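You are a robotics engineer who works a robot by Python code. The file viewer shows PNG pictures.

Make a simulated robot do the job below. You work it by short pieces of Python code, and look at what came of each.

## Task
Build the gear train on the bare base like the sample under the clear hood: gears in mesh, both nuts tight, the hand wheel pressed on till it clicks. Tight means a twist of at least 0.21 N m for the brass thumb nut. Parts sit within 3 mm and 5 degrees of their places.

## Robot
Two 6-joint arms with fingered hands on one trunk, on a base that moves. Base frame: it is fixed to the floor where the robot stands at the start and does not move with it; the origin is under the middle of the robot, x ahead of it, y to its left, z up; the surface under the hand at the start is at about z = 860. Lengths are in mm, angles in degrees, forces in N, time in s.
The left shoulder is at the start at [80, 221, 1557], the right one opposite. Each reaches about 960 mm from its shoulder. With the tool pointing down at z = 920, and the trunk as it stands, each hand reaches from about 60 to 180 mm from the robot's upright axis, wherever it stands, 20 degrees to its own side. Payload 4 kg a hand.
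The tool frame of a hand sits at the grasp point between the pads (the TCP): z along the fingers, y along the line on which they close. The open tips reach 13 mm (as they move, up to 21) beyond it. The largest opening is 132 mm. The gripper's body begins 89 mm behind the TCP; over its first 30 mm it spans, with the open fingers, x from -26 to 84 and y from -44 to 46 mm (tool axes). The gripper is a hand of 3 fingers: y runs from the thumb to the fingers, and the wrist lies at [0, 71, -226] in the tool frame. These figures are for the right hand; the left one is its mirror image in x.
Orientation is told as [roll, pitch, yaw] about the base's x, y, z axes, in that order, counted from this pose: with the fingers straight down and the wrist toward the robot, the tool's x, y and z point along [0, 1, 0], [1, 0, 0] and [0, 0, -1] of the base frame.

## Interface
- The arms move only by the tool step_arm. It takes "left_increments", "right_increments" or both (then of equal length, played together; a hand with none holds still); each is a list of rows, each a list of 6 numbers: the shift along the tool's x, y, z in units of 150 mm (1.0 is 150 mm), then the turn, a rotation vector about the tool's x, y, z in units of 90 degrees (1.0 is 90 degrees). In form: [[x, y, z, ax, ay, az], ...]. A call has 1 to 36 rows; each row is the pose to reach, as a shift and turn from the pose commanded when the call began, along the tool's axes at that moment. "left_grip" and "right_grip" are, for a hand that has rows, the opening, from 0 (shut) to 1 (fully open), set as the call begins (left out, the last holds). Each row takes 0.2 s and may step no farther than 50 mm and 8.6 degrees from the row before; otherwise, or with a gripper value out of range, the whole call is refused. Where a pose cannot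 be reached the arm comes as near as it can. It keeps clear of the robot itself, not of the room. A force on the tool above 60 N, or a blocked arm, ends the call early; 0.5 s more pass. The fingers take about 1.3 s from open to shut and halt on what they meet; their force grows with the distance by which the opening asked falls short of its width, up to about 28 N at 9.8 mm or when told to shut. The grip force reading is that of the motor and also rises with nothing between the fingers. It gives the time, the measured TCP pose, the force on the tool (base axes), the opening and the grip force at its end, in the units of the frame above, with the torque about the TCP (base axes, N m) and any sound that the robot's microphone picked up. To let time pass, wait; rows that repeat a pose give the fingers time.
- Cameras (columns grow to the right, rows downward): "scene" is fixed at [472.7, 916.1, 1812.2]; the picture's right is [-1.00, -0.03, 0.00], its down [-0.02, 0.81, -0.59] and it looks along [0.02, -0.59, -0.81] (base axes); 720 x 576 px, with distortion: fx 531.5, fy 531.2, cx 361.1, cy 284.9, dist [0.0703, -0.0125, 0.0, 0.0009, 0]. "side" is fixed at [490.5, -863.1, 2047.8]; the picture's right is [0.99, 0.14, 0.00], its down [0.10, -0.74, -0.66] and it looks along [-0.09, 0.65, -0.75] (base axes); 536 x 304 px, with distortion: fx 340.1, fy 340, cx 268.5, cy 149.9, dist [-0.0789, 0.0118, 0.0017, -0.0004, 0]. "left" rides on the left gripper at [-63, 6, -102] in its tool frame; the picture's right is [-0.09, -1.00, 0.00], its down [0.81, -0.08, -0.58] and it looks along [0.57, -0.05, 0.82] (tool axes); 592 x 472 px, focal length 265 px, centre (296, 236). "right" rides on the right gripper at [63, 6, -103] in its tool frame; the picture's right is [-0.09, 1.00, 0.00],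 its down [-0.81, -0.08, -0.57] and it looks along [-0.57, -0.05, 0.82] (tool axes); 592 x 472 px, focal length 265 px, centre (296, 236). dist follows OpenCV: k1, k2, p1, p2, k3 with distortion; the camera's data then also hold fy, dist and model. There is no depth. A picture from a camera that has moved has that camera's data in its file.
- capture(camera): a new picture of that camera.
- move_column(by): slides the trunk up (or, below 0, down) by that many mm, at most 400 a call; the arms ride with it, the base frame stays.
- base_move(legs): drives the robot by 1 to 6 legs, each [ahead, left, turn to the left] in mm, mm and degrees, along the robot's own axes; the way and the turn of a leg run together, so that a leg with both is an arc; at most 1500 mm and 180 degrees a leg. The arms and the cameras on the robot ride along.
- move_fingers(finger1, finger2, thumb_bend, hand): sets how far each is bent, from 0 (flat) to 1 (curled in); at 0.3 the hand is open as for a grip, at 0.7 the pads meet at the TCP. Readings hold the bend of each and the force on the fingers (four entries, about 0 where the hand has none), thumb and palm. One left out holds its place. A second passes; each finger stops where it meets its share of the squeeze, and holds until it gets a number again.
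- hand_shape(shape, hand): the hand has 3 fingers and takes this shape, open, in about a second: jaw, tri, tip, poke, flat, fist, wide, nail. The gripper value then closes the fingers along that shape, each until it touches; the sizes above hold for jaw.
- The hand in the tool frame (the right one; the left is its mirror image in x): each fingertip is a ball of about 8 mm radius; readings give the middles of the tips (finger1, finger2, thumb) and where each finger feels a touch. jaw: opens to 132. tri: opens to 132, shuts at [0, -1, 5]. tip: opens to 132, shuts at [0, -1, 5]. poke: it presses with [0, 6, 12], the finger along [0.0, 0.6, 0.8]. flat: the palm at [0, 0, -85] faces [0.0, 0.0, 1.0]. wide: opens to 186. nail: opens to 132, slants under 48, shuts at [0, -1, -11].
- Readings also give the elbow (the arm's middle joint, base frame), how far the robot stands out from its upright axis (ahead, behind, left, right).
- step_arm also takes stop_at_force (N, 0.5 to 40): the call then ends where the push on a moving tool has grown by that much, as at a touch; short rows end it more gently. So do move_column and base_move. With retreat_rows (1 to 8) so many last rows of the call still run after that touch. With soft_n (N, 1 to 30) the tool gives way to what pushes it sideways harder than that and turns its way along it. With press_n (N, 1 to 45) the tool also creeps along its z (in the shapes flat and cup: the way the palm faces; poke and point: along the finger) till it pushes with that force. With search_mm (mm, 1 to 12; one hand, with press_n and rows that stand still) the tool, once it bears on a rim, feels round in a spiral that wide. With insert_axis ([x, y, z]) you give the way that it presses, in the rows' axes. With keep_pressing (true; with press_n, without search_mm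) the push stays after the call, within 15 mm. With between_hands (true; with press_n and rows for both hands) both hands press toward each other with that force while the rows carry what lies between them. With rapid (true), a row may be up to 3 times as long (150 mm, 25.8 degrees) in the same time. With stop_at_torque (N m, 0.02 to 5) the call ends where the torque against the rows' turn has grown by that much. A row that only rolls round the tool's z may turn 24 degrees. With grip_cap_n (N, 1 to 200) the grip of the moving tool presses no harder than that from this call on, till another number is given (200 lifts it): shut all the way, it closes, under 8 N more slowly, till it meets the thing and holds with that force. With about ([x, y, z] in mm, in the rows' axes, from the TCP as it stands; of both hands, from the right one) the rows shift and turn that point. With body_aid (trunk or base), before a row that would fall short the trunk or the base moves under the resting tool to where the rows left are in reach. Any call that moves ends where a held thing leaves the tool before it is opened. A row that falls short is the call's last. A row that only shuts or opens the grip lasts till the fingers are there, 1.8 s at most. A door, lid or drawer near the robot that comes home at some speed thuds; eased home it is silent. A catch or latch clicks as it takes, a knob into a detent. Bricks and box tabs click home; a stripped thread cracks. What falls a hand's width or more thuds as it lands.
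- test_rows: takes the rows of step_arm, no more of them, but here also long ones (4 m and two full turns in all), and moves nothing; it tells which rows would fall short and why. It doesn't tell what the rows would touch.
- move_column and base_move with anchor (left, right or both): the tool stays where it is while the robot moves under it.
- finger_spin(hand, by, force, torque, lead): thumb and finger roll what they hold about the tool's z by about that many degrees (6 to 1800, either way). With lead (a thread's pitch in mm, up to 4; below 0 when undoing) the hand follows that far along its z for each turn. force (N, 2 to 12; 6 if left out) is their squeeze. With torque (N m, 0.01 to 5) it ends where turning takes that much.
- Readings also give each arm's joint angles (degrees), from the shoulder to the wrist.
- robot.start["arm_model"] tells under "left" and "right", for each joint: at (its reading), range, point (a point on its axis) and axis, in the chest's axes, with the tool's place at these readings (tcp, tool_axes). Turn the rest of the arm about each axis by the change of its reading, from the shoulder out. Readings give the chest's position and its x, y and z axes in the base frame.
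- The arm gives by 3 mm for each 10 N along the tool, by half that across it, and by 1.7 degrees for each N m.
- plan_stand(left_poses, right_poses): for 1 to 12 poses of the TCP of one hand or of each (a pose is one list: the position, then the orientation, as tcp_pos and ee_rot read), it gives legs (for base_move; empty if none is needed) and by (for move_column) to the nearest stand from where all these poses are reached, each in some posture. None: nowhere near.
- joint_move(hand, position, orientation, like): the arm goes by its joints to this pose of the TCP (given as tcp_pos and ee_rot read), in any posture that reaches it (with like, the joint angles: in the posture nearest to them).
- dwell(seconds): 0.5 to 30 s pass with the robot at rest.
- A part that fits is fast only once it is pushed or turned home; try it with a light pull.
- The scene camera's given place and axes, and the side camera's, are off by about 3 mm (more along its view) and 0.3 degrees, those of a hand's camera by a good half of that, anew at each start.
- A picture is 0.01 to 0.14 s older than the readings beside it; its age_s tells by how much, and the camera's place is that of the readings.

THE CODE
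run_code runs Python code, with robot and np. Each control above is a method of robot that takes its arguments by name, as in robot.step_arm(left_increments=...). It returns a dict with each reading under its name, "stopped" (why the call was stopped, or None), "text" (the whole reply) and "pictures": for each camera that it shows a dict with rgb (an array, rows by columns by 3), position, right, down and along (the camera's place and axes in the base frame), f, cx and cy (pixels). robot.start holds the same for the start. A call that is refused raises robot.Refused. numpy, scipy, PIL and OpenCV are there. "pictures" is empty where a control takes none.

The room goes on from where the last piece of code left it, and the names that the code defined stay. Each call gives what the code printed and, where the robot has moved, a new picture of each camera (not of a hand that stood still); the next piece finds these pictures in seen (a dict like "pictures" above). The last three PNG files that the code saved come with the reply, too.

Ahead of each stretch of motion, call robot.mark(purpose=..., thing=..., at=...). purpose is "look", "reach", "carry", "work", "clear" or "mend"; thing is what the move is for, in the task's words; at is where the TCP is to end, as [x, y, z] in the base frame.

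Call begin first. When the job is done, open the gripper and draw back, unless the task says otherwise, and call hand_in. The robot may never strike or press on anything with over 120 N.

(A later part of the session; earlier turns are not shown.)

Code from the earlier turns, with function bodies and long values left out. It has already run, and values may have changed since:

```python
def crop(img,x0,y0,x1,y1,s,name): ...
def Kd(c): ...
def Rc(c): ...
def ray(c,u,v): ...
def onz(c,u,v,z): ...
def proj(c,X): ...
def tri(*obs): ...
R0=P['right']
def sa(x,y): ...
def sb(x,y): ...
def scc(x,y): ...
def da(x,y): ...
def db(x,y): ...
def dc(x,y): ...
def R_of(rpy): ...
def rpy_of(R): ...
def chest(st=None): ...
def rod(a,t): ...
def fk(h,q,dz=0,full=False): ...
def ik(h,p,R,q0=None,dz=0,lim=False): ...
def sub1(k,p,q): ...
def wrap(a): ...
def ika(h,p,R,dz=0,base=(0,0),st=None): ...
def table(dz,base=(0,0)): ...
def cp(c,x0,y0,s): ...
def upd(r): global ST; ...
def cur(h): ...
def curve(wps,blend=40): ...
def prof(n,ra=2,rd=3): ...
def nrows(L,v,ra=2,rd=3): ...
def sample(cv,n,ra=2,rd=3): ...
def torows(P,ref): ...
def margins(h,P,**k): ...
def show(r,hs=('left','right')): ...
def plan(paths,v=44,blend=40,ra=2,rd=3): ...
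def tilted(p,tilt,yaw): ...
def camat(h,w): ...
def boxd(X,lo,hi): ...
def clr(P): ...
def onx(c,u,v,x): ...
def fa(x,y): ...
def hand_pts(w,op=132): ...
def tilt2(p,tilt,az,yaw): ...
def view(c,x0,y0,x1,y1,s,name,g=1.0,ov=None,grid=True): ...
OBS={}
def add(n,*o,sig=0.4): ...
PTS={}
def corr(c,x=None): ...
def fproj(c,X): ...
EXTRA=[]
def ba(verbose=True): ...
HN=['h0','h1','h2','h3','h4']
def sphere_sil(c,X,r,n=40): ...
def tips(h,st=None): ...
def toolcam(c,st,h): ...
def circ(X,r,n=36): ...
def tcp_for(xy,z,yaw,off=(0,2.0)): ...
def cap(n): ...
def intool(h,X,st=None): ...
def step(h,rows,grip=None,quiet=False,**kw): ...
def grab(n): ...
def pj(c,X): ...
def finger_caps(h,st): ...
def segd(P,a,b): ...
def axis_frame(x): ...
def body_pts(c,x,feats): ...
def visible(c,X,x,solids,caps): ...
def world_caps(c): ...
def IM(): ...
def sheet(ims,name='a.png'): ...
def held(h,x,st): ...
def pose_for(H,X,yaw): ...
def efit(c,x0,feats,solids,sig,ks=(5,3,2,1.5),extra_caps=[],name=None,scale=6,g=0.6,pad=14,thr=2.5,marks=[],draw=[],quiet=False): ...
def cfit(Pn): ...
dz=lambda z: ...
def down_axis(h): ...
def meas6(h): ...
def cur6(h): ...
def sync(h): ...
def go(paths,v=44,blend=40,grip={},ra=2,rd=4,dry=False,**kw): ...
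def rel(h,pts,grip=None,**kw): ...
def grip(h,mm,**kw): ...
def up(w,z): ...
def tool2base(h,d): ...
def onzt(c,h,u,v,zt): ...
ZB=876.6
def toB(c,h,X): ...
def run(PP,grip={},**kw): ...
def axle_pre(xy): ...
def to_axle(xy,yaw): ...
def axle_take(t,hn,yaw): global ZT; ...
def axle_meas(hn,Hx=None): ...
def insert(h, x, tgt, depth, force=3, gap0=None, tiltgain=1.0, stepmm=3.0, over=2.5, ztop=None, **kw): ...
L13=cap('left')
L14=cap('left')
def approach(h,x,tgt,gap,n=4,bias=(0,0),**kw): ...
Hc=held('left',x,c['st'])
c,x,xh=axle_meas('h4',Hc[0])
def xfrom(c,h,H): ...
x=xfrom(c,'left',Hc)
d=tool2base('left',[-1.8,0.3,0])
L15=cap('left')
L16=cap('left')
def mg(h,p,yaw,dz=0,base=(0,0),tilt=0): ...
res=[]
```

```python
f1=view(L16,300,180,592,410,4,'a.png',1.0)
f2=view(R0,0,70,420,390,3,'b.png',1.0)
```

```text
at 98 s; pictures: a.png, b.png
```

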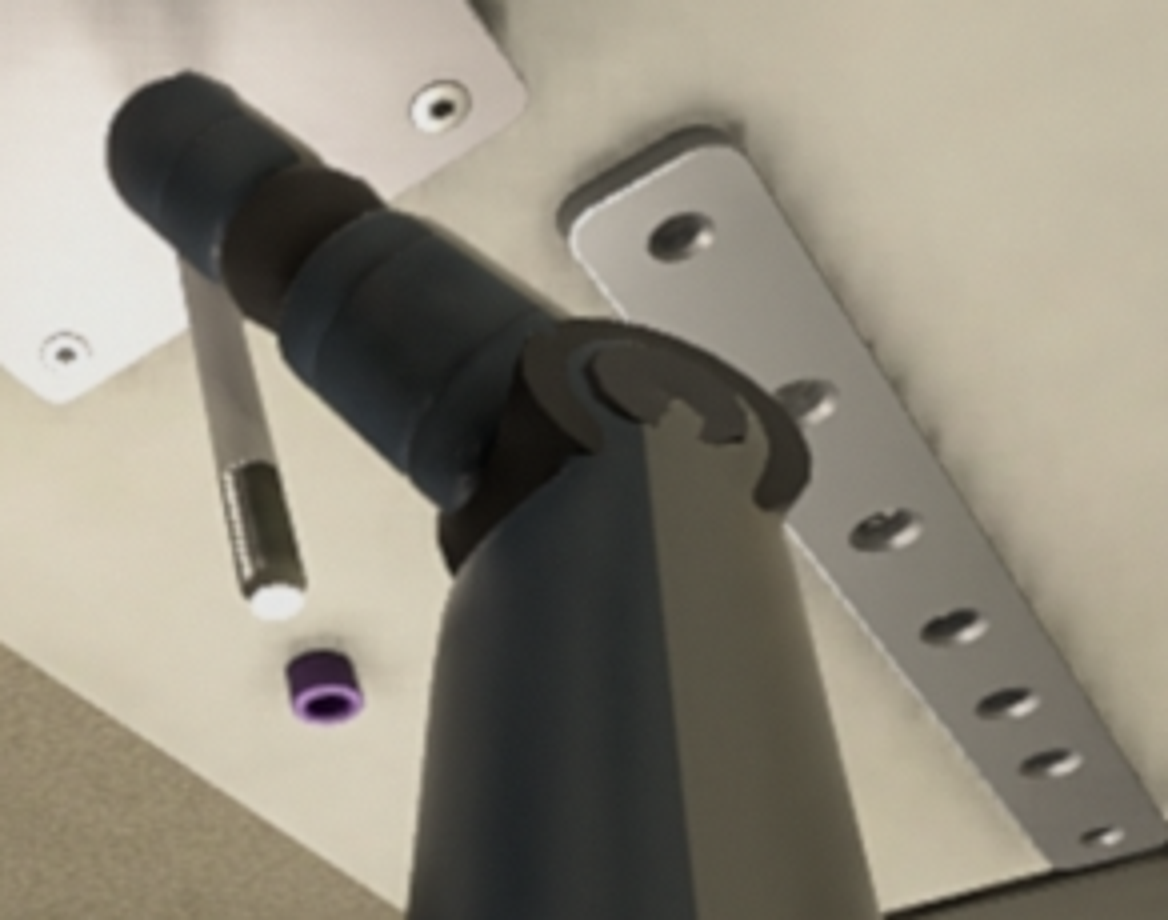

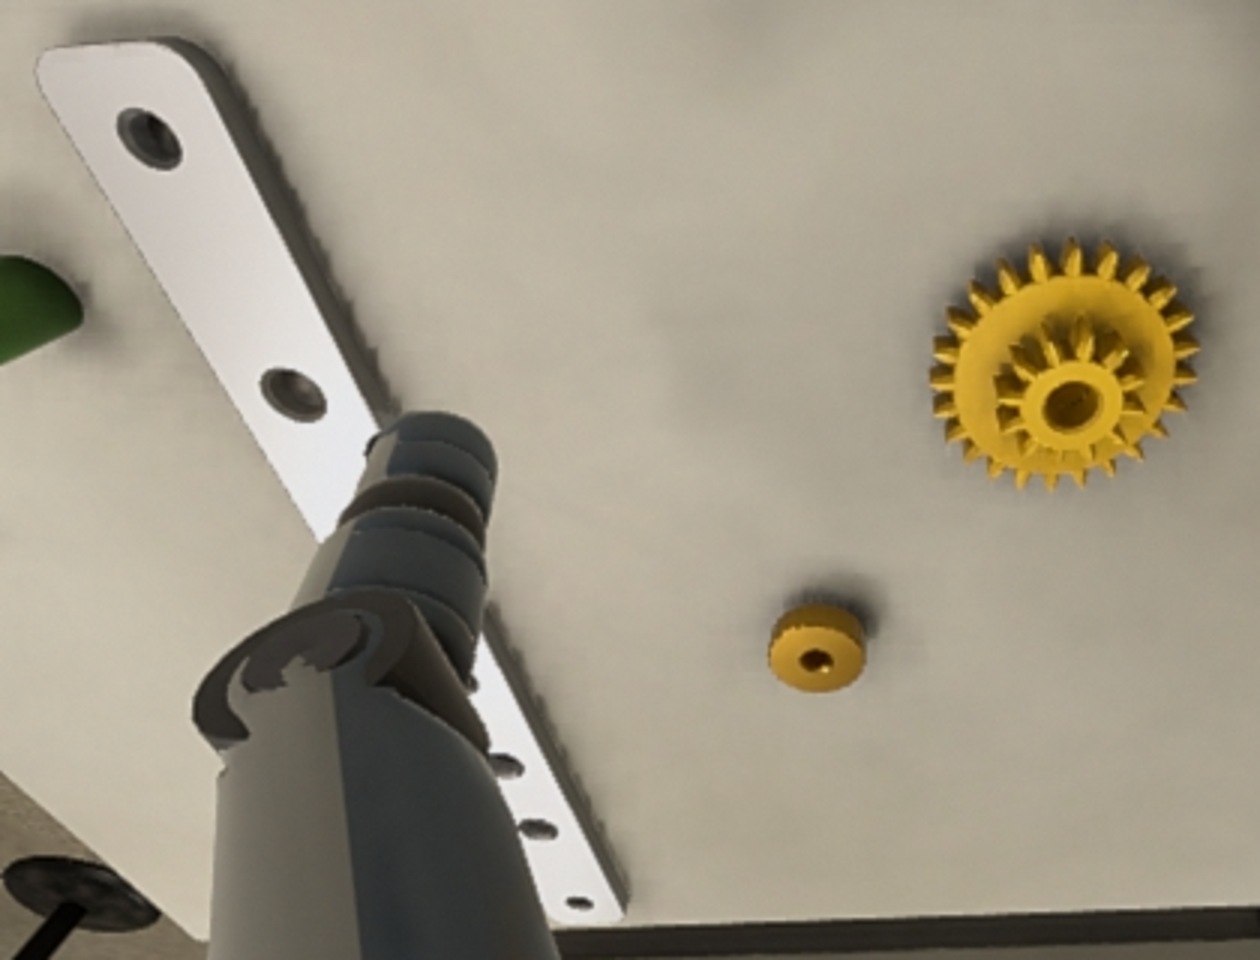

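```python
add('base screw',f1(441,108));add('base screw2',f1(65,355));add('studR top',f1(275,602));add('purpleR',f1(327,704));add('bridge h6',f1(682,237));add('bridge h0',f1(1103,836))
for n in('bridge h0','bridge h6','bridge h5','nutR','yellow'): OBS[n]=[o for o in OBS[n] if o[0] is not R0]
add('bridge h6',f2(150,139));add('bridge h5',f2(294,395));add('bridge h0',f2(580,903));add('nutR',f2(817,660));add('yellow',f2(1073,405))
add('bridge h4',f1(887,530),sb(365,256));add('bridge h3',f1(955,627),sb(366,205));add('bridge h2',f1(1008,704),sb(367,160),f2(505,766));add('bridge h1',f1(1051,763),sb(368,122),f2(539,830))
EXTRA.append(lambda Q,c:np.array([Q['bridge h%d'%i][2]-Q['bridge h0'][2] for i in range(1,6)])/0.2)
ba(False)
for n in HN+['studR top','studL top','purpleR','greenR','yellow','nutR','nutL','grey','red']+['bridge h%d'%i for i in range(7)]: print(n,PTS[n])
ZT0=858.2
UD=np.array([0,0.05,-1.]);UD/=np.linalg.norm(UD)
def grasp_pose(xy,ztip,yaw,off=2.0,u=UD):
    # pose that puts the part's axis through the tips, at the height ztip
    return pose_for((np.array([0,off,4.5]),u),[xy[0],xy[1],ztip],yaw)
gl=grasp_pose(PTS['red'],ZT0+12+9.5,165,1.0);gr=grasp_pose(PTS['purpleR'],ZT0+10,-80,2.0)
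wl=cur6('left');wr=cur6('right');print(gl,gr)
paths={'left':[up(wl,995),up(gl,985)+[-25,-25,0,0,0,0],up(gl,930),gl],'right':[wr+[-25,-15,-8,0,0,-40],up(gr,935),gr]}
PP=go(paths,blend=40,v=42,rd=5,dry=True)
print(robot.test_rows(left_increments=torows(PP['left'],wl),right_increments=torows(PP['right'],wr))['text'])
print(PP['left'][:,:3].round().tolist())
```

```text
scene [-0.07, 1.56, -6.98, 0.45, 0.03, -0.06] [2.11, 2.09, 2.06, 0.1, 0.11, 0.1]
side [0.12, -0.56, 1.26, -0.05, 0.02, 0.09] [2.67, 2.69, 3.5, 0.11, 0.1, 0.16]
left [0.81, -0.87, 3.69, 0.13, -0.18, 0.09] [0.48, 0.93, 1.35, 0.08, 0.09, 0.08]
right [-1.36, 0.76, -0.37, 0.06, 0.04, 0.05] [1.06, 1.13, 1.57, 0.13, 0.15, 0.14]
  res studR top scene [ 0.4 -1.4]
cost 37.4446585605893 363
h0 [377.8 281.6 876.3]
h1 [376.6 241.6 876.3]
h2 [375.7 196.6 876.3]
h3 [374.5 146.5 876.2]
h4 [373.3  91.5 876.3]
studR top [371.5  30.3 962.1]
studL top [378.6 336.3 962.1]
purpleR [ 291.7 -134.2  869.7]
greenR [375.  -80.3 882. ]
yellow [ 622.  -120.8  881.9]
nutR [ 548.6 -208.4  873. ]
nutL [287.2 510.7 873. ]
grey [484.2 159.6 893.9]
red [633.3 473.2 881.9]
bridge h0 [ 424.9 -352.3  867.2]
bridge h1 [ 426.1 -297.8  867.2]
bridge h2 [ 427.  -258.3  867.1]
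bridge h3 [ 427.9 -212.3  867.2]
bridge h4 [ 429.  -162.4  867.2]
bridge h5 [ 430.1 -108.2  867.2]
bridge h6 [431.5 -48.3 867.2]
[634.5 472.9 884.1   0.   -2.9 165. ] [ 291.3 -132.   872.6   -0.    -2.9  -80. ]
left 18 margins [26, 25, 27, 30, 33, 35, 36, 37, 37, 38, 38, 38, 39, 36, 26, 18, 11, 7]
right 18 margins [0, 0, 0, 0, 0, 2, 3, 3, 4, 6, 8, 12, 16, 21, 25, 28, 29, 30]
every row is in reach
left fingertips at the last pose, as now bent (base frame): [[614.0, 491.0, 879.0], [608.0, 468.0, 880.0], [656.0, 467.0, 879.0]]
right fingertips at the last pose, as now bent (base frame): [[314.0, -203.0, 872.0], [290.0, -207.0, 872.0], [276.0, -59.0, 866.0]]
[[378.0, 87.0, 953.0], [381.0, 91.0, 978.0], [399.0, 119.0, 994.0], [420.0, 153.0, 993.0], [442.0, 186.0, 992.0], [463.0, 219.0, 991.0], [484.0, 252.0, 990.0], [506.0, 286.0, 989.0], [527.0, 319.0, 989.0], [548.0, 352.0, 988.0], [570.0, 386.0, 987.0], [591.0, 419.0, 986.0], [612.0, 449.0, 974.0], [626.0, 464.0, 948.0], [632.0, 470.0, 923.0], [634.0, 472.0, 904.0], [635.0, 473.0, 891.0], [635.0, 473.0, 884.0]]
at 98 s; pictures: scene, side
```

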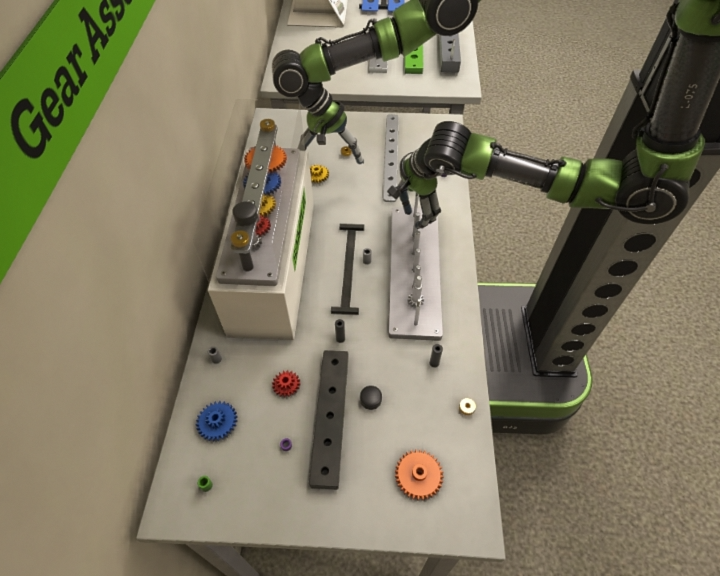

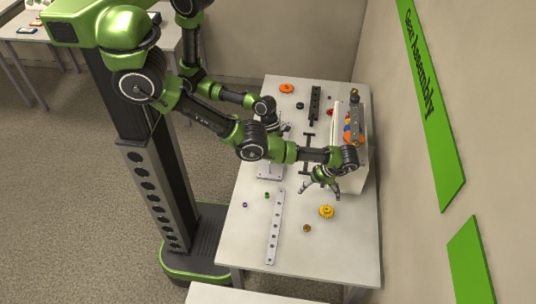

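```python
def hand_spheres(h,op):
    a=op/2+8.5;S=[];sx=-1 if h=='left' else 1
    st={h+'_fingertips':[[12,a,5],[-12,a,5],[0,-a,4]]}
    for p,q,r in finger_caps(h,st):
        for t in np.linspace(0,1,5): S.append(np.r_[p+(q-p)*t,r-(1 if r<10 else 0.5)])
    S+=[[0,0,-120,42],[0,18,-150,42],[0,40,-185,42],[0,71,-226,62],[sx*66,5,-112,24],[sx*45,5,-120,24]]
    return np.array(S)
CYL={n:(PTS[n][:2],6,947.5) for n in HN[1:]}
CYL.update(h0=(PTS['h0'][:2],9,964),studL=(PTS['studL top'][:2],4,963),studR=(PTS['studR top'][:2],4,963),pil1=(PTS['pillar top'][:2],9,919),pil2=(PTS['pillar2 top'][:2],9,919),grey=(PTS['grey'][:2],9,895),greenR=(PTS['greenR'][:2],9,883),wheel=((469,500),22,884))
def clear(h,Pp,op,skip=(),**k):
    S=hand_spheres(h,op);best={}
    W=np.array([cur6(h)]+list(Pp));W=np.vstack([W[:-1]+(W[1:]-W[:-1])*t for t in(0.25,0.5,0.75,1)])
    for w in W:
        X=w[:3]+S[:,:3]@R_of(w[3:]).T;r=S[:,3]
        s=ika(h,w[:3],R_of(w[3:]),**k)
        d={'hood':(boxd(X,[626,0,850],[768,378,1180])-r).min(),'wall':(850-X[:,0]-r).min(),'table':(X[:,2]-r-ZT0).min()}
        if s and not k:
            pts_=fk(h,s[0][0],full=True)[2];Xa=np.array([pts_[3]+(pts_[5]-pts_[3])*t for t in np.linspace(0,1,8)]);d['arm-hood']=(boxd(Xa,[626,0,850],[768,378,1180])-50).min()
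        for n,(xy,rr,zt) in CYL.items():
            if n in skip: continue
            d[n]=(np.hypot(np.maximum(np.linalg.norm(X[:,:2]-xy,axis=1)-rr,0),np.maximum(X[:,2]-zt,0))-r).min()
        for n,v in d.items(): best[n]=min(best.get(n,1e9),v)
    print(h,'clearance',{n:round(float(v),1) for n,v in best.items() if v<25})
paths={'left':[up(wl,1000),[470,400,992,0,-2.5,152],up(gl,960)+[-20,0,0,0,0,0],up(gl,915),gl],'right':[wr+[-25,-15,-8,0,0,-40],up(gr,935),gr]}
PP=go(paths,blend=[30,120,30,20],v=42,rd=5,dry=True)
clear('left',PP['left'],50);clear('right',PP['right'],100)
```

```text
left 18 margins [26, 25, 26, 27, 28, 31, 33, 33, 33, 34, 37, 42, 44, 38, 27, 18, 11, 7]
right 18 margins [0, 0, 0, 0, 0, 1, 3, 3, 3, 5, 8, 11, 15, 20, 24, 28, 29, 30]
left clearance {'table': 12.3, 'h3': 11.1, 'h4': 15.2, 'h0': 21.8}
right clearance {'hood': 20.5, 'table': -0.5}
at 98 s; pictures: none, as the robot has not moved
```

```python
paths['right'][-1]=gr+dz(3.5)
robot.mark(purpose='reach',thing='red gear and purple spacer',at=gl[:3].tolist())
r=go(paths,blend=[30,120,30,20],v=42,rd=5,grip={'left':48,'right':34})
```

```text
right 18 margins [0, 0, 0, 0, 0, 1, 3, 3, 3, 5, 7, 11, 15, 19, 24, 27, 29, 30]
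t 103.2 stopped: None | sound: None
left [633.6, 472.2, 884.0] [0.3, -2.5, 164.9] F [-0.2, -0.6, 0.7] T [0.03, 0.01, 0.02] w 47.6 g 0.0 ff [0.0, 0.0, 0.1, 0.0, 0.2, 0.1]
right [289.6, -131.8, 877.6] [-0.2, -2.5, -79.8] F [-0.6, -1.0, -0.7] T [0.03, 0.01, 0.0] w 33.3 g 0.2 ff [0.0, 0.0, 0.0, 0.0, 0.0, 0.0]
  err [-0.9 -0.7 -0.1  0.3  0.4 -0.1] tips [[-11.8, 32.5, 6.5], [11.7, 32.3, 5.6], [0.4, -33.1, 4.4]] meanF None
  err [-1.7  0.2  1.5 -0.2  0.4  0.2] tips [[11.5, 24.8, 5.5], [-12.0, 25.3, 5.1], [0.9, -25.7, 4.7]] meanF None
at 103 s; pictures: scene, right, left, side
```

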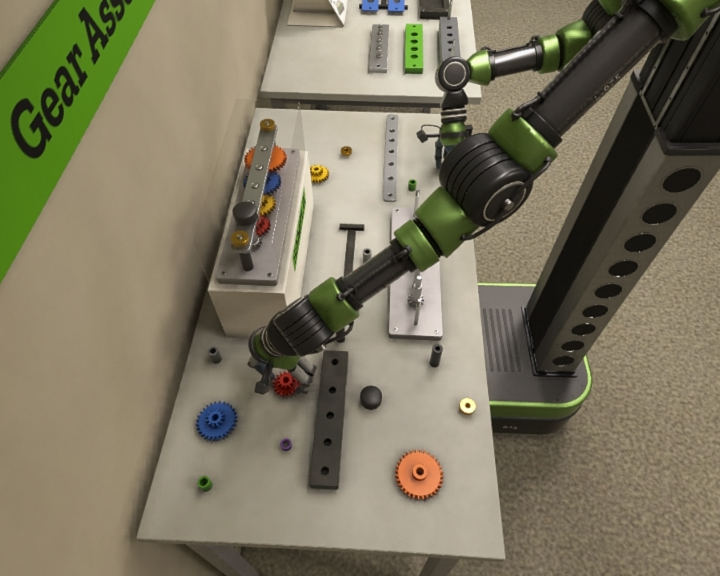

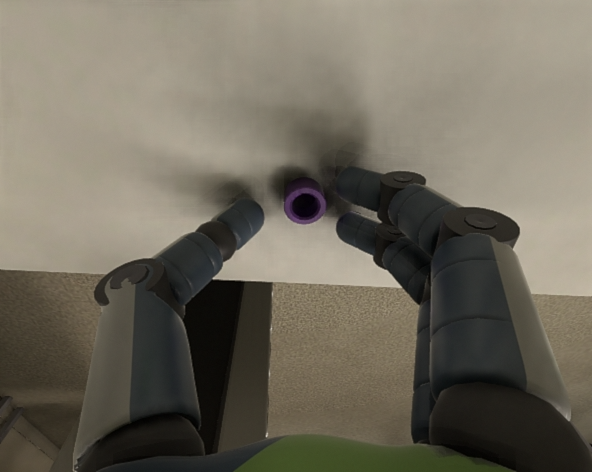

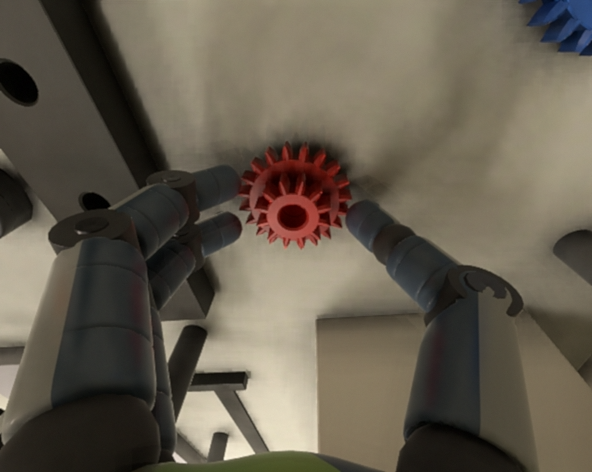

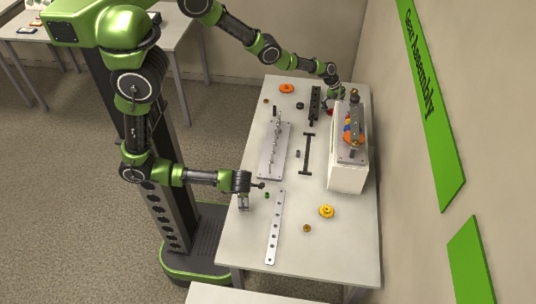

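```python
L17=grab('left');R1=grab('right')
def SPF(hh): return [('c',hh,8.9),('c',hh,6.5),('s',1,hh-1,9),('c',0.3,9)]
def SPS(hh): return [(0,hh,9,6.4)]
ims=IM()
xs=efit(R1,np.r_[PTS['purpleR'][:2],ZT0,0,0],SPF(12),SPS(12),[3,3,.05,.05,.05],name=ims,scale=8)
GF=[('c',24,6.6),('c',24,11.9,24)];GS=[(0,24,11.8,6.4)]
xg=efit(L17,np.r_[PTS['red'][:2],ZT0,0,0],GF,GS,[3,3,.05,.05,.05],name=ims,draw=[('c',24,17.5,60),('c',12,27.5,80),('c',0,27.5,80)],scale=7,pad=6)
sheet(ims)
print(intool('right',xs[:3]+[0,0,9]),intool('left',xg[:3]+[0,0,21]))
view(corr(R1),215,150,400,260,6,'b.png',0.6,[sphere_sil(corr(R1),X,8) for X in tips('right')])
```

```text
fit [291.94, -135.01, 858.2, -0.0, 0.0] n 94 med res px 0.76
  fit [632.44, 474.29, 858.2, 0.0, 0.0] n 61 med res px 0.32
[ 1.8  3.1 10.5] [-1.7  1.5  4.9]
at 103 s; pictures: a.png, b.png
```

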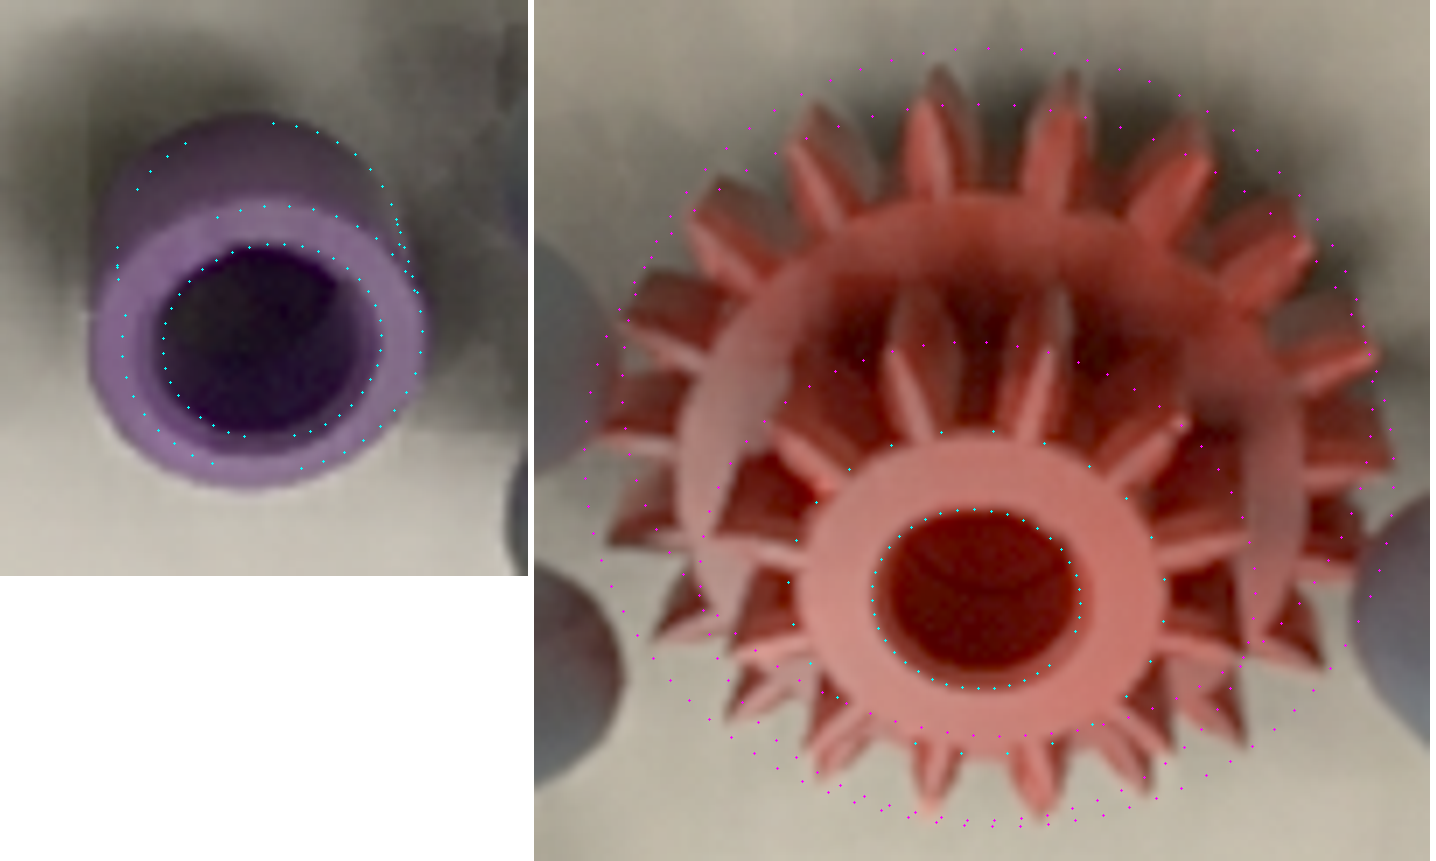

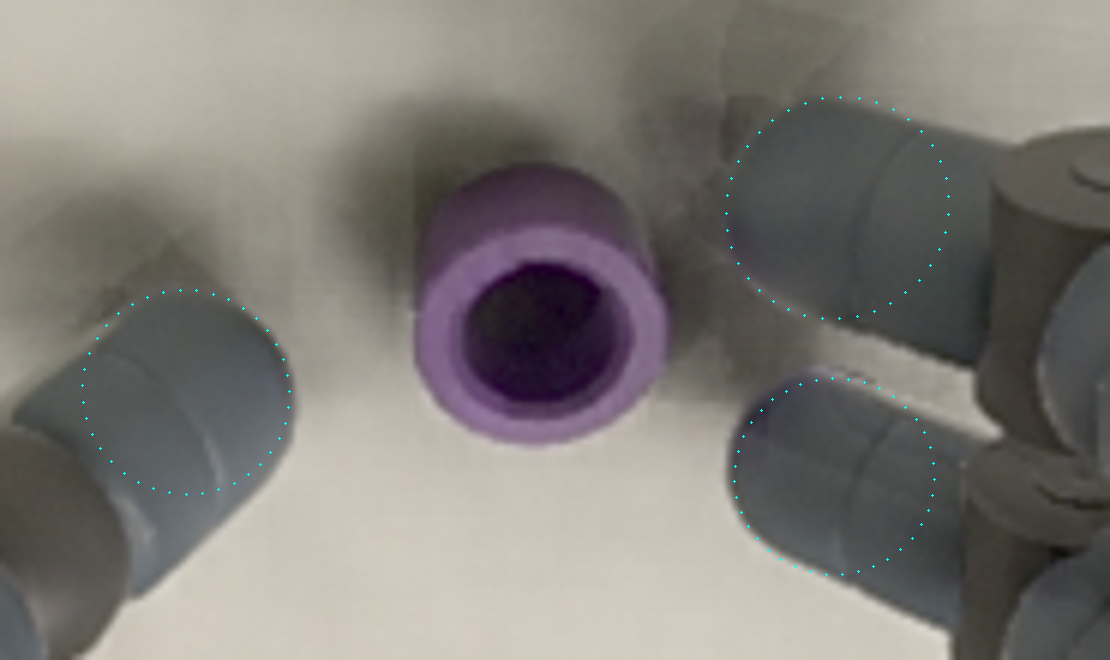

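```python
def SPF(hh): return [('c',hh,9.9),('c',hh,7.3),('s',1,hh-1,10),('c',0.4,10)]
def SPS(hh): return [(0,hh,10,6.4)]
ims=IM()
xs=efit(R1,np.r_[PTS['purpleR'][:2],ZT0,0,0],SPF(12),SPS(12),[3,3,.05,.05,.05],name=ims,scale=8)
GF=[('c',24,7.2),('c',24,11.7,48)]
xg=efit(L17,np.r_[xg[:2],ZT0,0,0],GF,GS,[3,3,.05,.05,.05],ks=(2,1.5),name=ims,draw=[('c',24,17.5,60)],scale=6,pad=6)
sheet(ims)
tr=intool('right',xs[:3]+[0,0,9]);tl=intool('left',xg[:3]+[0,0,21]);print(tr,tl)
```

```text
fit [291.35, -134.1, 858.2, -0.0, 0.0] n 112 med res px 0.24
  fit [632.75, 474.4, 858.19, -0.0, -0.0] n 81 med res px 0.50
[ 1.4  2.1 10.5] [-1.9  1.2  4.9]
at 103 s; pictures: a.png
```

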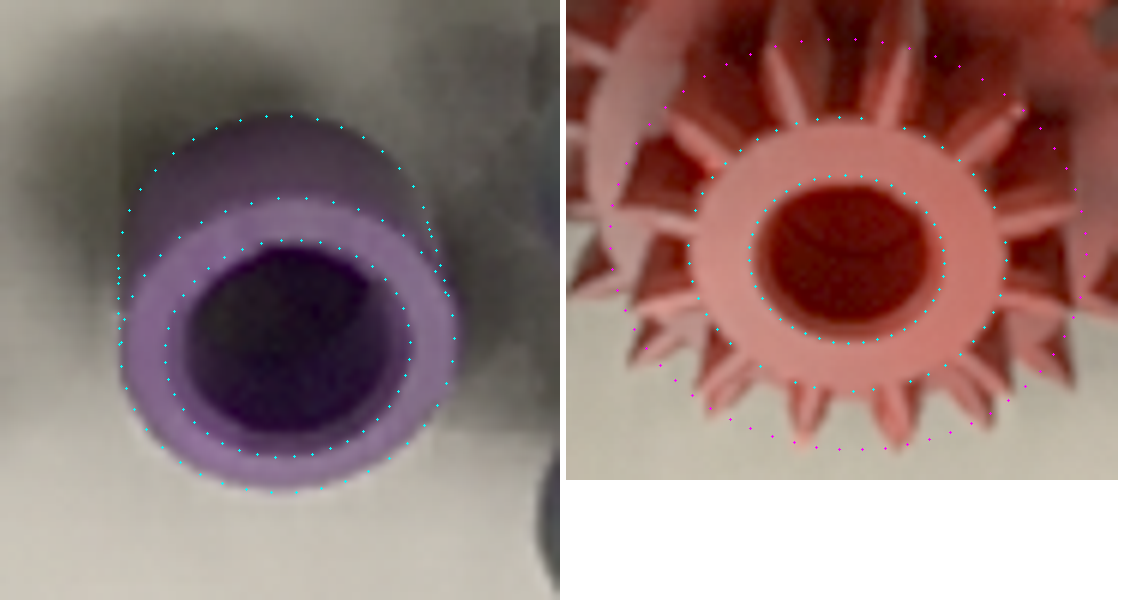

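```python
def shifted(h,d): return cur6(h)+np.r_[tool2base(h,d),0,0,0]
wl=shifted('left',[-1.7,0.2,0]);wr=shifted('right',[1.4,0.3,5.3])
r=run({'left':[(cur6('left')+wl)/2,wl],'right':[(cur6('right')+wr)/2,wr]},quiet=True)
r=run({'left':[cur6('left')],'right':[cur6('right')]},{'left':0,'right':0},grip_cap_n=10)
print(r.get('left_touch'),r.get('right_touch'))
L18=cap('left');R2=cap('right')
view(L18,215,125,385,265,5,'a.png',0.6);view(R2,235,150,385,260,5,'b.png',0.6)
```

```text
t 106.4 stopped: None | sound: None
left [634.7, 475.9, 884.9] [0.3, -2.5, 164.9] F [-0.2, 1.1, 1.6] T [-0.01, 0.01, 0.0] w 34.5 g 9.9 ff [5.8, 4.3, 0.1, 0.1, 10.8, 0.1]
right [292.5, -131.4, 873.9] [0.1, -2.6, -80.2] F [-0.9, 3.3, 6.2] T [0.11, 0.03, 0.02] w 13.2 g 10.3 ff [4.5, 4.2, 0.0, 0.0, 14.5, 0.1]
  err [ 0.9  1.3  0.7  0.1  0.1 -0. ] tips [[-11.6, 25.2, 6.5], [12.0, 27.3, 4.4], [-0.5, -26.3, 4.0]] meanF [0.25, 0.25, 1.24]
  err [ 1.3  0.7  1.3  0.2  0.  -0.3] tips [[12.4, 11.1, 5.2], [-12.2, 11.2, 5.1], [-0.9, -16.2, 2.9]] meanF [-1.13, 2.41, 9.37]
[[-9.0, 24.5, 14.5], [6.7, 26.9, 14.4], [3.4, -28.6, 14.4]] [[8.0, 5.2, 5.0], [-6.6, 7.0, 4.5], [0.3, -13.7, 8.4]]
at 106 s; pictures: scene, right, left, side, a.png, b.png
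```

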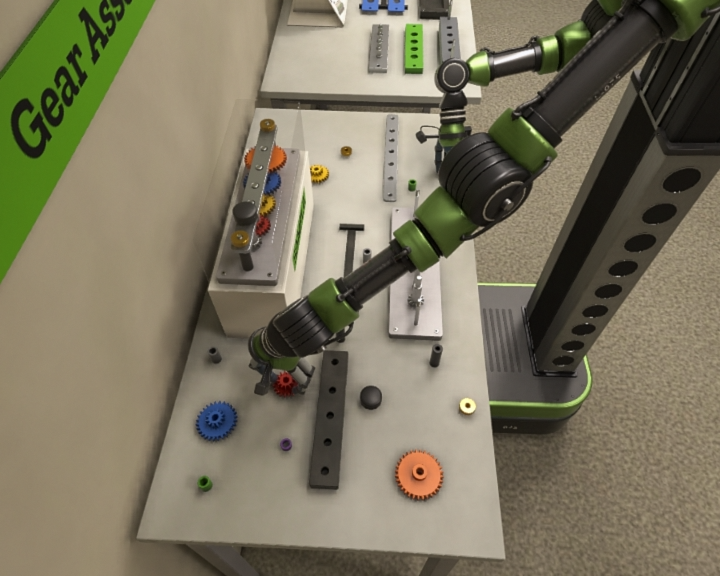

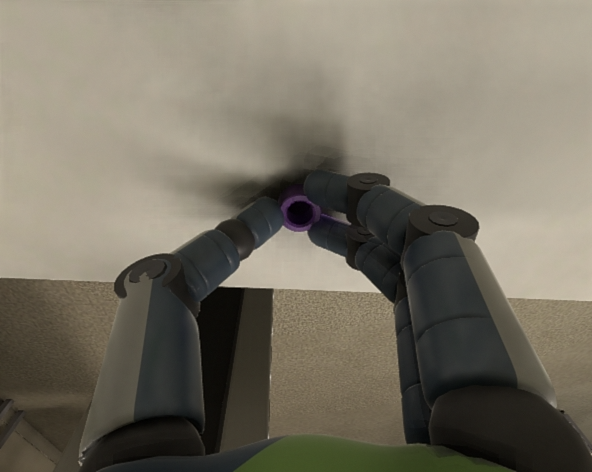

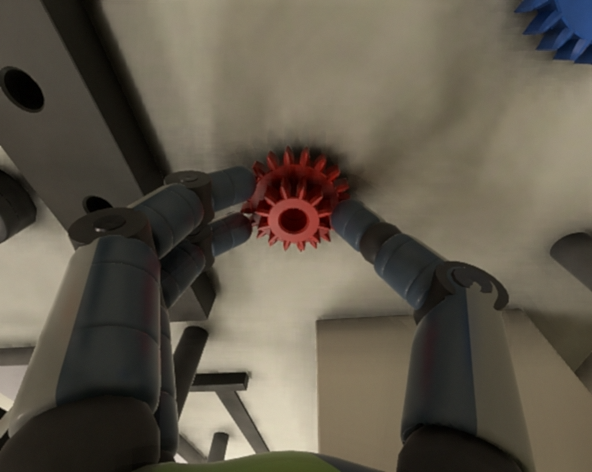

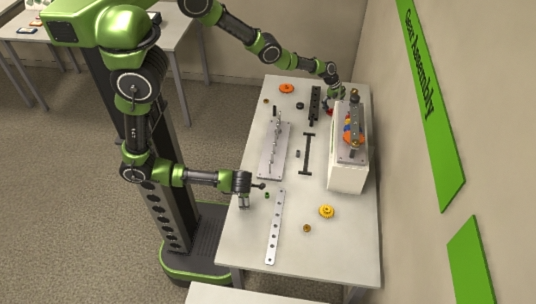

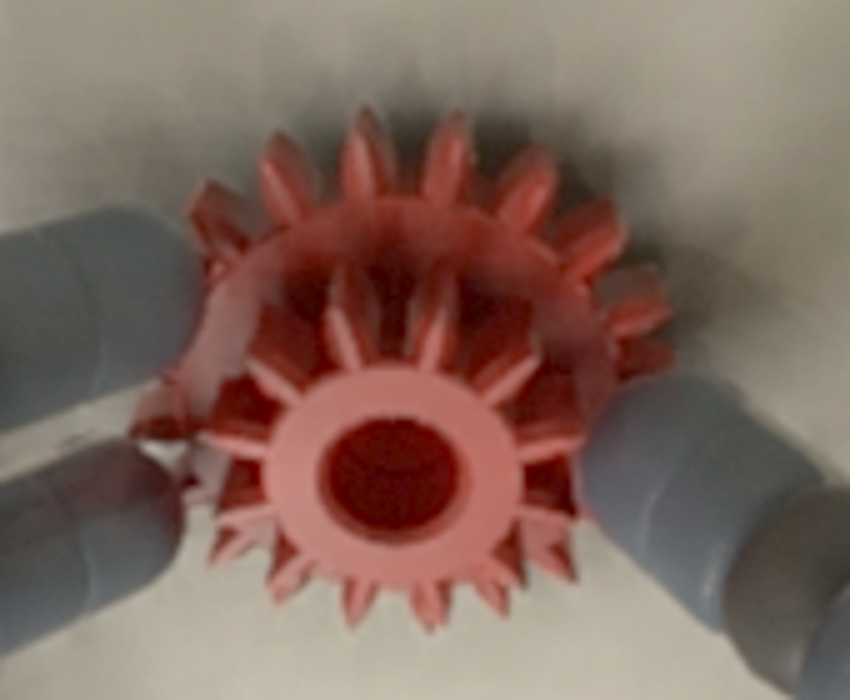

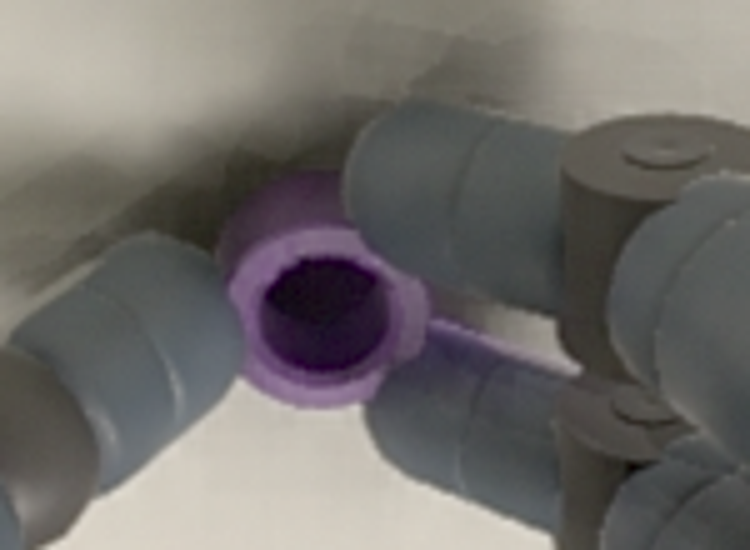

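```python
r=run({'left':[cur6('left')]*4},{'left':0},grip_cap_n=20)
print(r.get('left_touch'))
L18=cap('left')
view(L18,215,125,385,265,5,'a.png',0.6)
```

```text
t 107.3 stopped: None | sound: None
left [634.7, 475.8, 884.9] [0.4, -2.4, 164.9] F [1.0, 1.2, 1.4] T [0.01, -0.06, 0.03] w 34.5 g 20.1 ff [9.5, 8.7, 0.0, 0.1, 19.2, 0.1]
  err [ 0.5  0.7  0.4  0.2  0.2 -0. ] tips [[-11.6, 25.2, 6.5], [12.0, 27.3, 4.4], [-0.5, -26.3, 4.0]] meanF [0.11, 0.55, 1.84]
[[-9.2, 25.2, 15.3], [7.3, 27.6, 14.0], [4.0, -28.3, 14.0]]
at 107 s; pictures: scene, side, a.png
```

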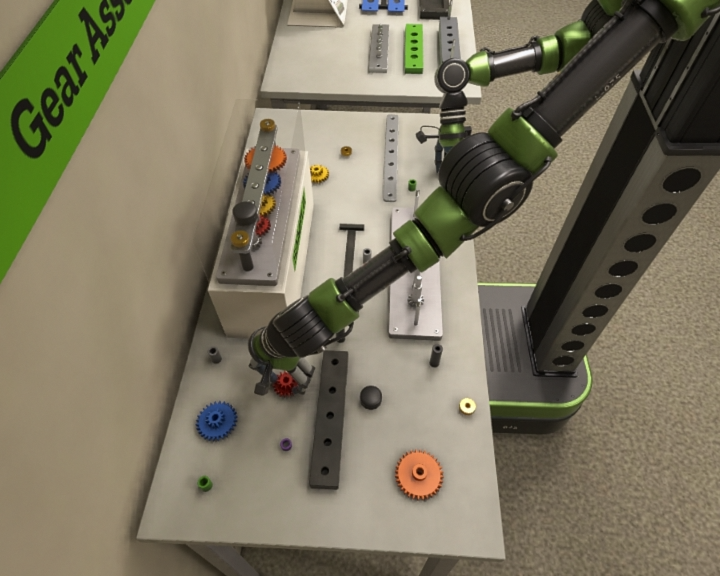

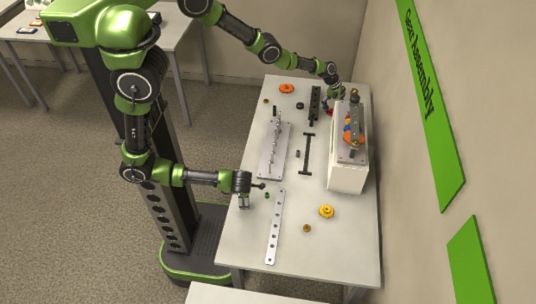

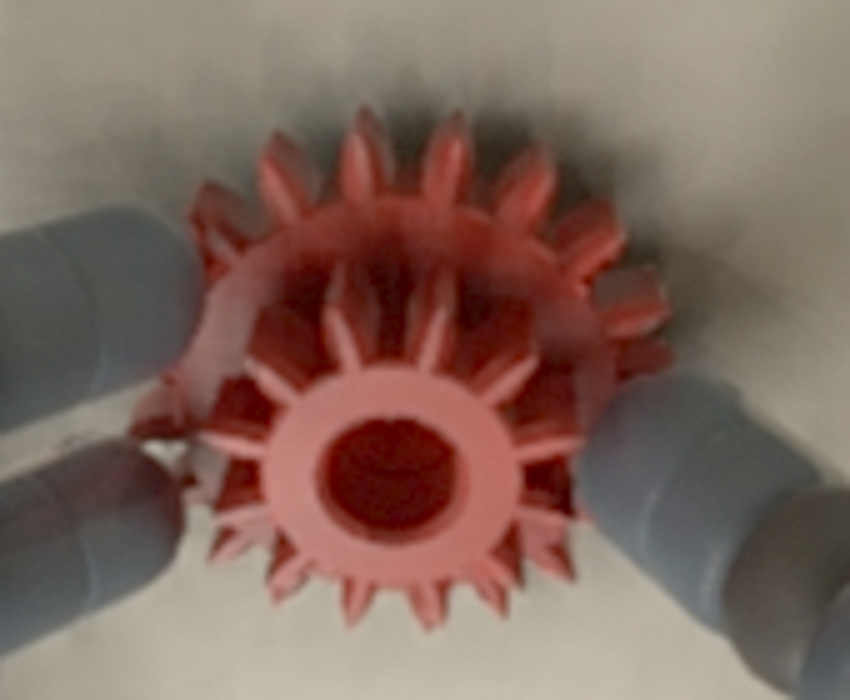

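```python
GZL=cur6('left')[2];GZR=meas6('right')[2]
robot.mark(purpose='carry',thing='red gear and purple spacer',at=[380,241,985])
r=run({h:[cur6(h)+dz(z) for z in (3,8,15,24)] for h in('left','right')})
print(r.get('left_touch'),r.get('right_touch'))
L19=cap('left');R3=cap('right')
view(L19,215,125,385,265,5,'a.png',0.6);view(R3,235,150,385,260,5,'b.png',0.6)
```

```text
t 108.6 stopped: None | sound: None
left [633.0, 474.6, 908.6] [0.3, -2.4, 164.9] F [0.1, -0.1, -0.9] T [-0.01, 0.01, -0.02] w 34.6 g 19.5 ff [9.3, 8.7, 0.1, 0.0, 18.7, 0.0]
right [289.8, -133.3, 896.5] [-0.2, -2.9, -80.0] F [-0.5, -0.1, 0.9] T [-0.01, -0.02, 0.0] w 12.4 g 10.1 ff [4.6, 4.2, 0.1, 0.0, 8.2, 0.0]
  err [-1.4 -0.8 -0.  -0.   0.1 -0. ] tips [[-11.6, 25.2, 6.5], [11.4, 27.2, 6.2], [-0.5, -26.3, 4.0]] meanF None
  err [-1.9 -1.5 -0.6 -0.2 -0.3  0. ] tips [[12.4, 11.1, 5.2], [-12.2, 11.2, 5.1], [-0.9, -16.2, 2.9]] meanF None
[[-8.9, 25.2, 15.1], [6.4, 26.5, 13.7], [3.9, -28.5, 14.8]] [[8.3, 5.8, 5.3], [-7.2, 6.8, 5.4], [1.4, -9.6, 3.7]]
at 109 s; pictures: scene, right, left, side, a.png, b.png
```

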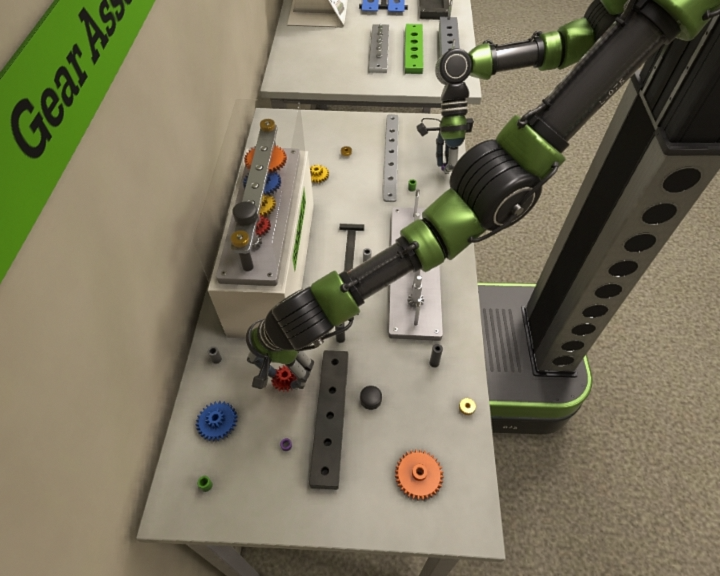

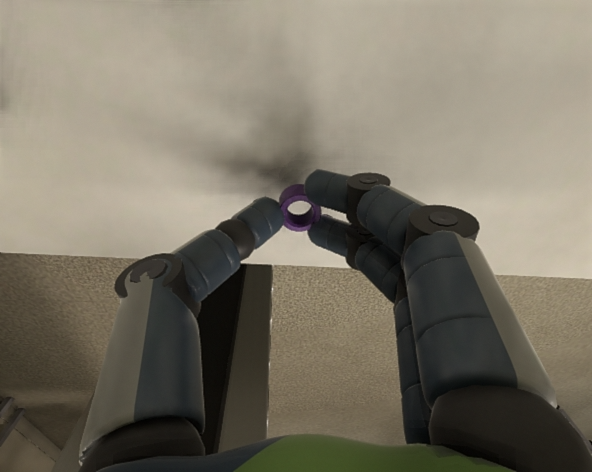

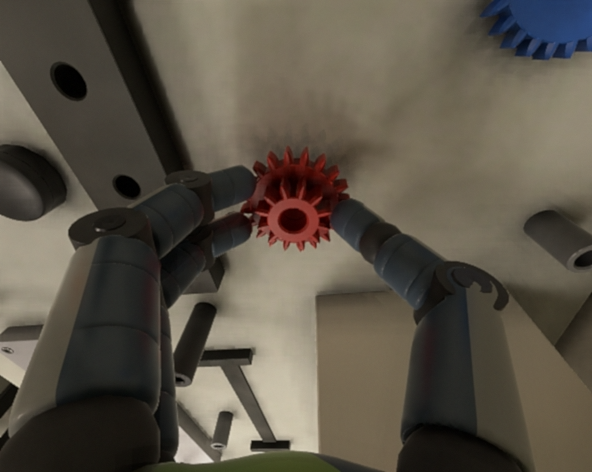

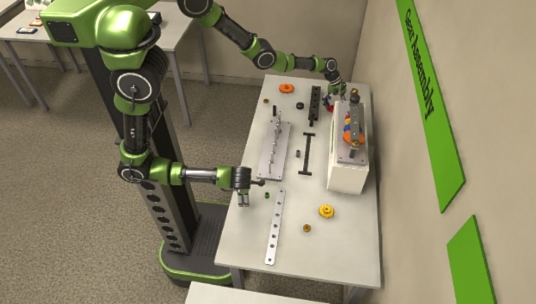

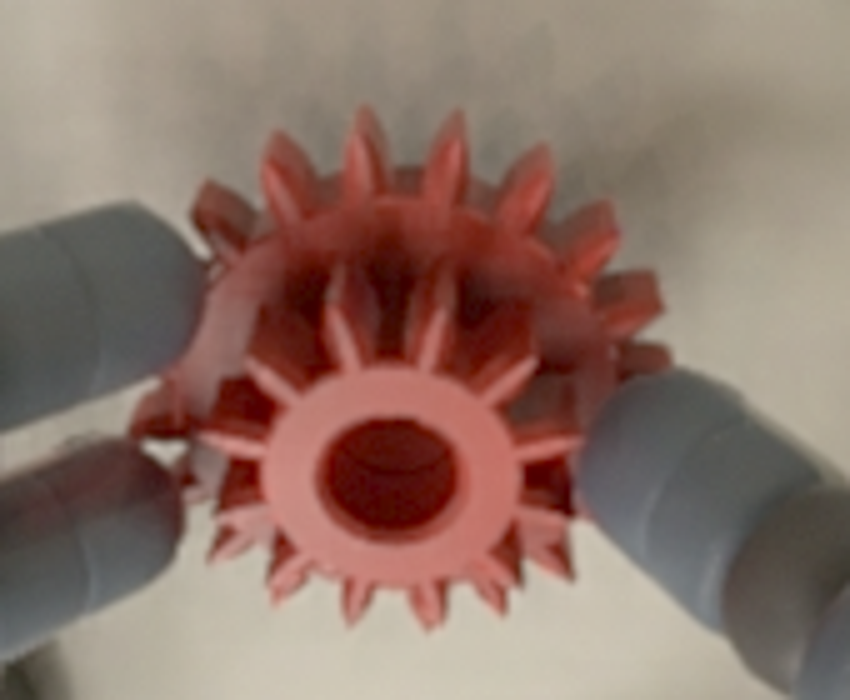

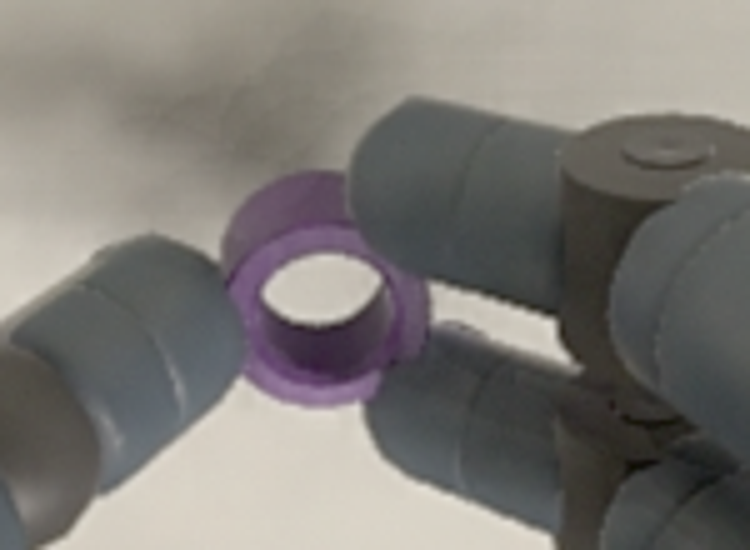

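```python
ZB=876.3;ZAT=946.5
ims=IM();TOP={}
SF=[('c',70,4.6),('c',68.6,6),('s',4,66,6),('c',0,7.0)]
for n,c in (('h1',L13),('h2',L14),('h3',L16),('h4',L16)):
    x=efit(c,np.r_[PTS[n][:2],ZB,0,0],SF,[(0,69,6)],[1.2,1.2,.05,1.5,1.5],ks=(6,4,3,2,1.5),name=ims,scale=4,g=0.9,pad=6)
    o,a,b,u=axis_frame(x);TOP[n]=np.r_[PTS[n][:2]+70*u[:2],ZAT];print(n,'foot off',o[:2]-PTS[n][:2],'top off',70*u[:2])
sheet(ims)
ims=IM()
xg=efit(L18,np.r_[xg[:2],ZT0,0,0],GF,GS,[3,3,.05,.05,.05],ks=(3,2,1.5),name=ims,draw=[('c',24,17.5,60),('c',0,27.5,90)],scale=5,pad=6)
HL=held('left',xg,L18['st']);print(HL[0],np.round(HL[1],3).tolist())
def phase(angs,N):
    z=np.exp(1j*N*np.radians(angs)).mean();return np.degrees(np.angle(z))/N,abs(z)
f1=cp(L19,215,125,5);tc=toolcam(L19,L19['st'],'left')
def onplane(c,u,v,o,n):
    p,r=ray(c,u,v);return p+r*((o-p)@n)/(r@n)
tp=np.array([onplane(tc,*f1(*q)[1:],HL[0]+0.3*HL[1],HL[1]) for q in [(365,105),(459,110),(277,130),(548,145),(205,180),(613,202),(660,270)]])
print(np.hypot(*(tp-HL[0])[:,:2].T),cfit(tp))
TEETH_T=tp
xs=efit(R2,np.r_[xs[:2],ZT0,0,0],SPF(12),SPS(12),[3,3,.05,2,2],name=ims,scale=8)
HR=held('right',xs,R2['st']);print(HR[0],np.round(HR[1],3).tolist())
xs=efit(R3,xfrom(R3,'right',HR),SPF(12)+[('c',0.9,6.4)],SPS(12),[2,2,.05,3,3],ks=(2,1.5),name=ims,scale=8)
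HR=held('right',xs,R3['st']);print(HR[0],np.round(HR[1],3).tolist())
sheet(ims,'b.png')
```

```text
fit [377.19, 240.44, 876.3, -0.52, 0.03] n 177 med res px 0.22
h1 foot off [ 0.5 -1.1] top off [-0.6  0. ]
  fit [375.43, 196.84, 876.3, -0.15, -0.01] n 183 med res px 0.37
h2 foot off [-0.3  0.3] top off [-0.2 -0. ]
  fit [374.57, 146.15, 876.3, -0.47, 0.19] n 178 med res px 0.26
h3 foot off [ 0.1 -0.4] top off [-0.6  0.2]
  fit [373.51, 91.48, 876.3, -0.28, -0.3] n 186 med res px 0.31
h4 foot off [0.2 0. ] top off [-0.3 -0.4]
  fit [632.74, 473.86, 858.2, -0.0, -0.0] n 87 med res px 0.66
[ 2.2  0.3 26.8] [0.007, 0.042, -0.999]
[27.3 27.5 27.1 27.7 27.  27.8 28.6] (array([ 3.1, -0.5]), np.float64(28.220306386975516))
  fit [290.89, -132.75, 858.2, -0.23, 0.2] n 51 med res px 0.83
[-1.8  0.3 15.7] [-0.002, 0.041, -0.999]
  fit [287.04, -135.05, 880.82, 1.97, 0.24] n 46 med res px 0.69
[-3.   0.4 15.7] [0.031, 0.052, -0.998]
at 109 s; pictures: a.png, b.png
```

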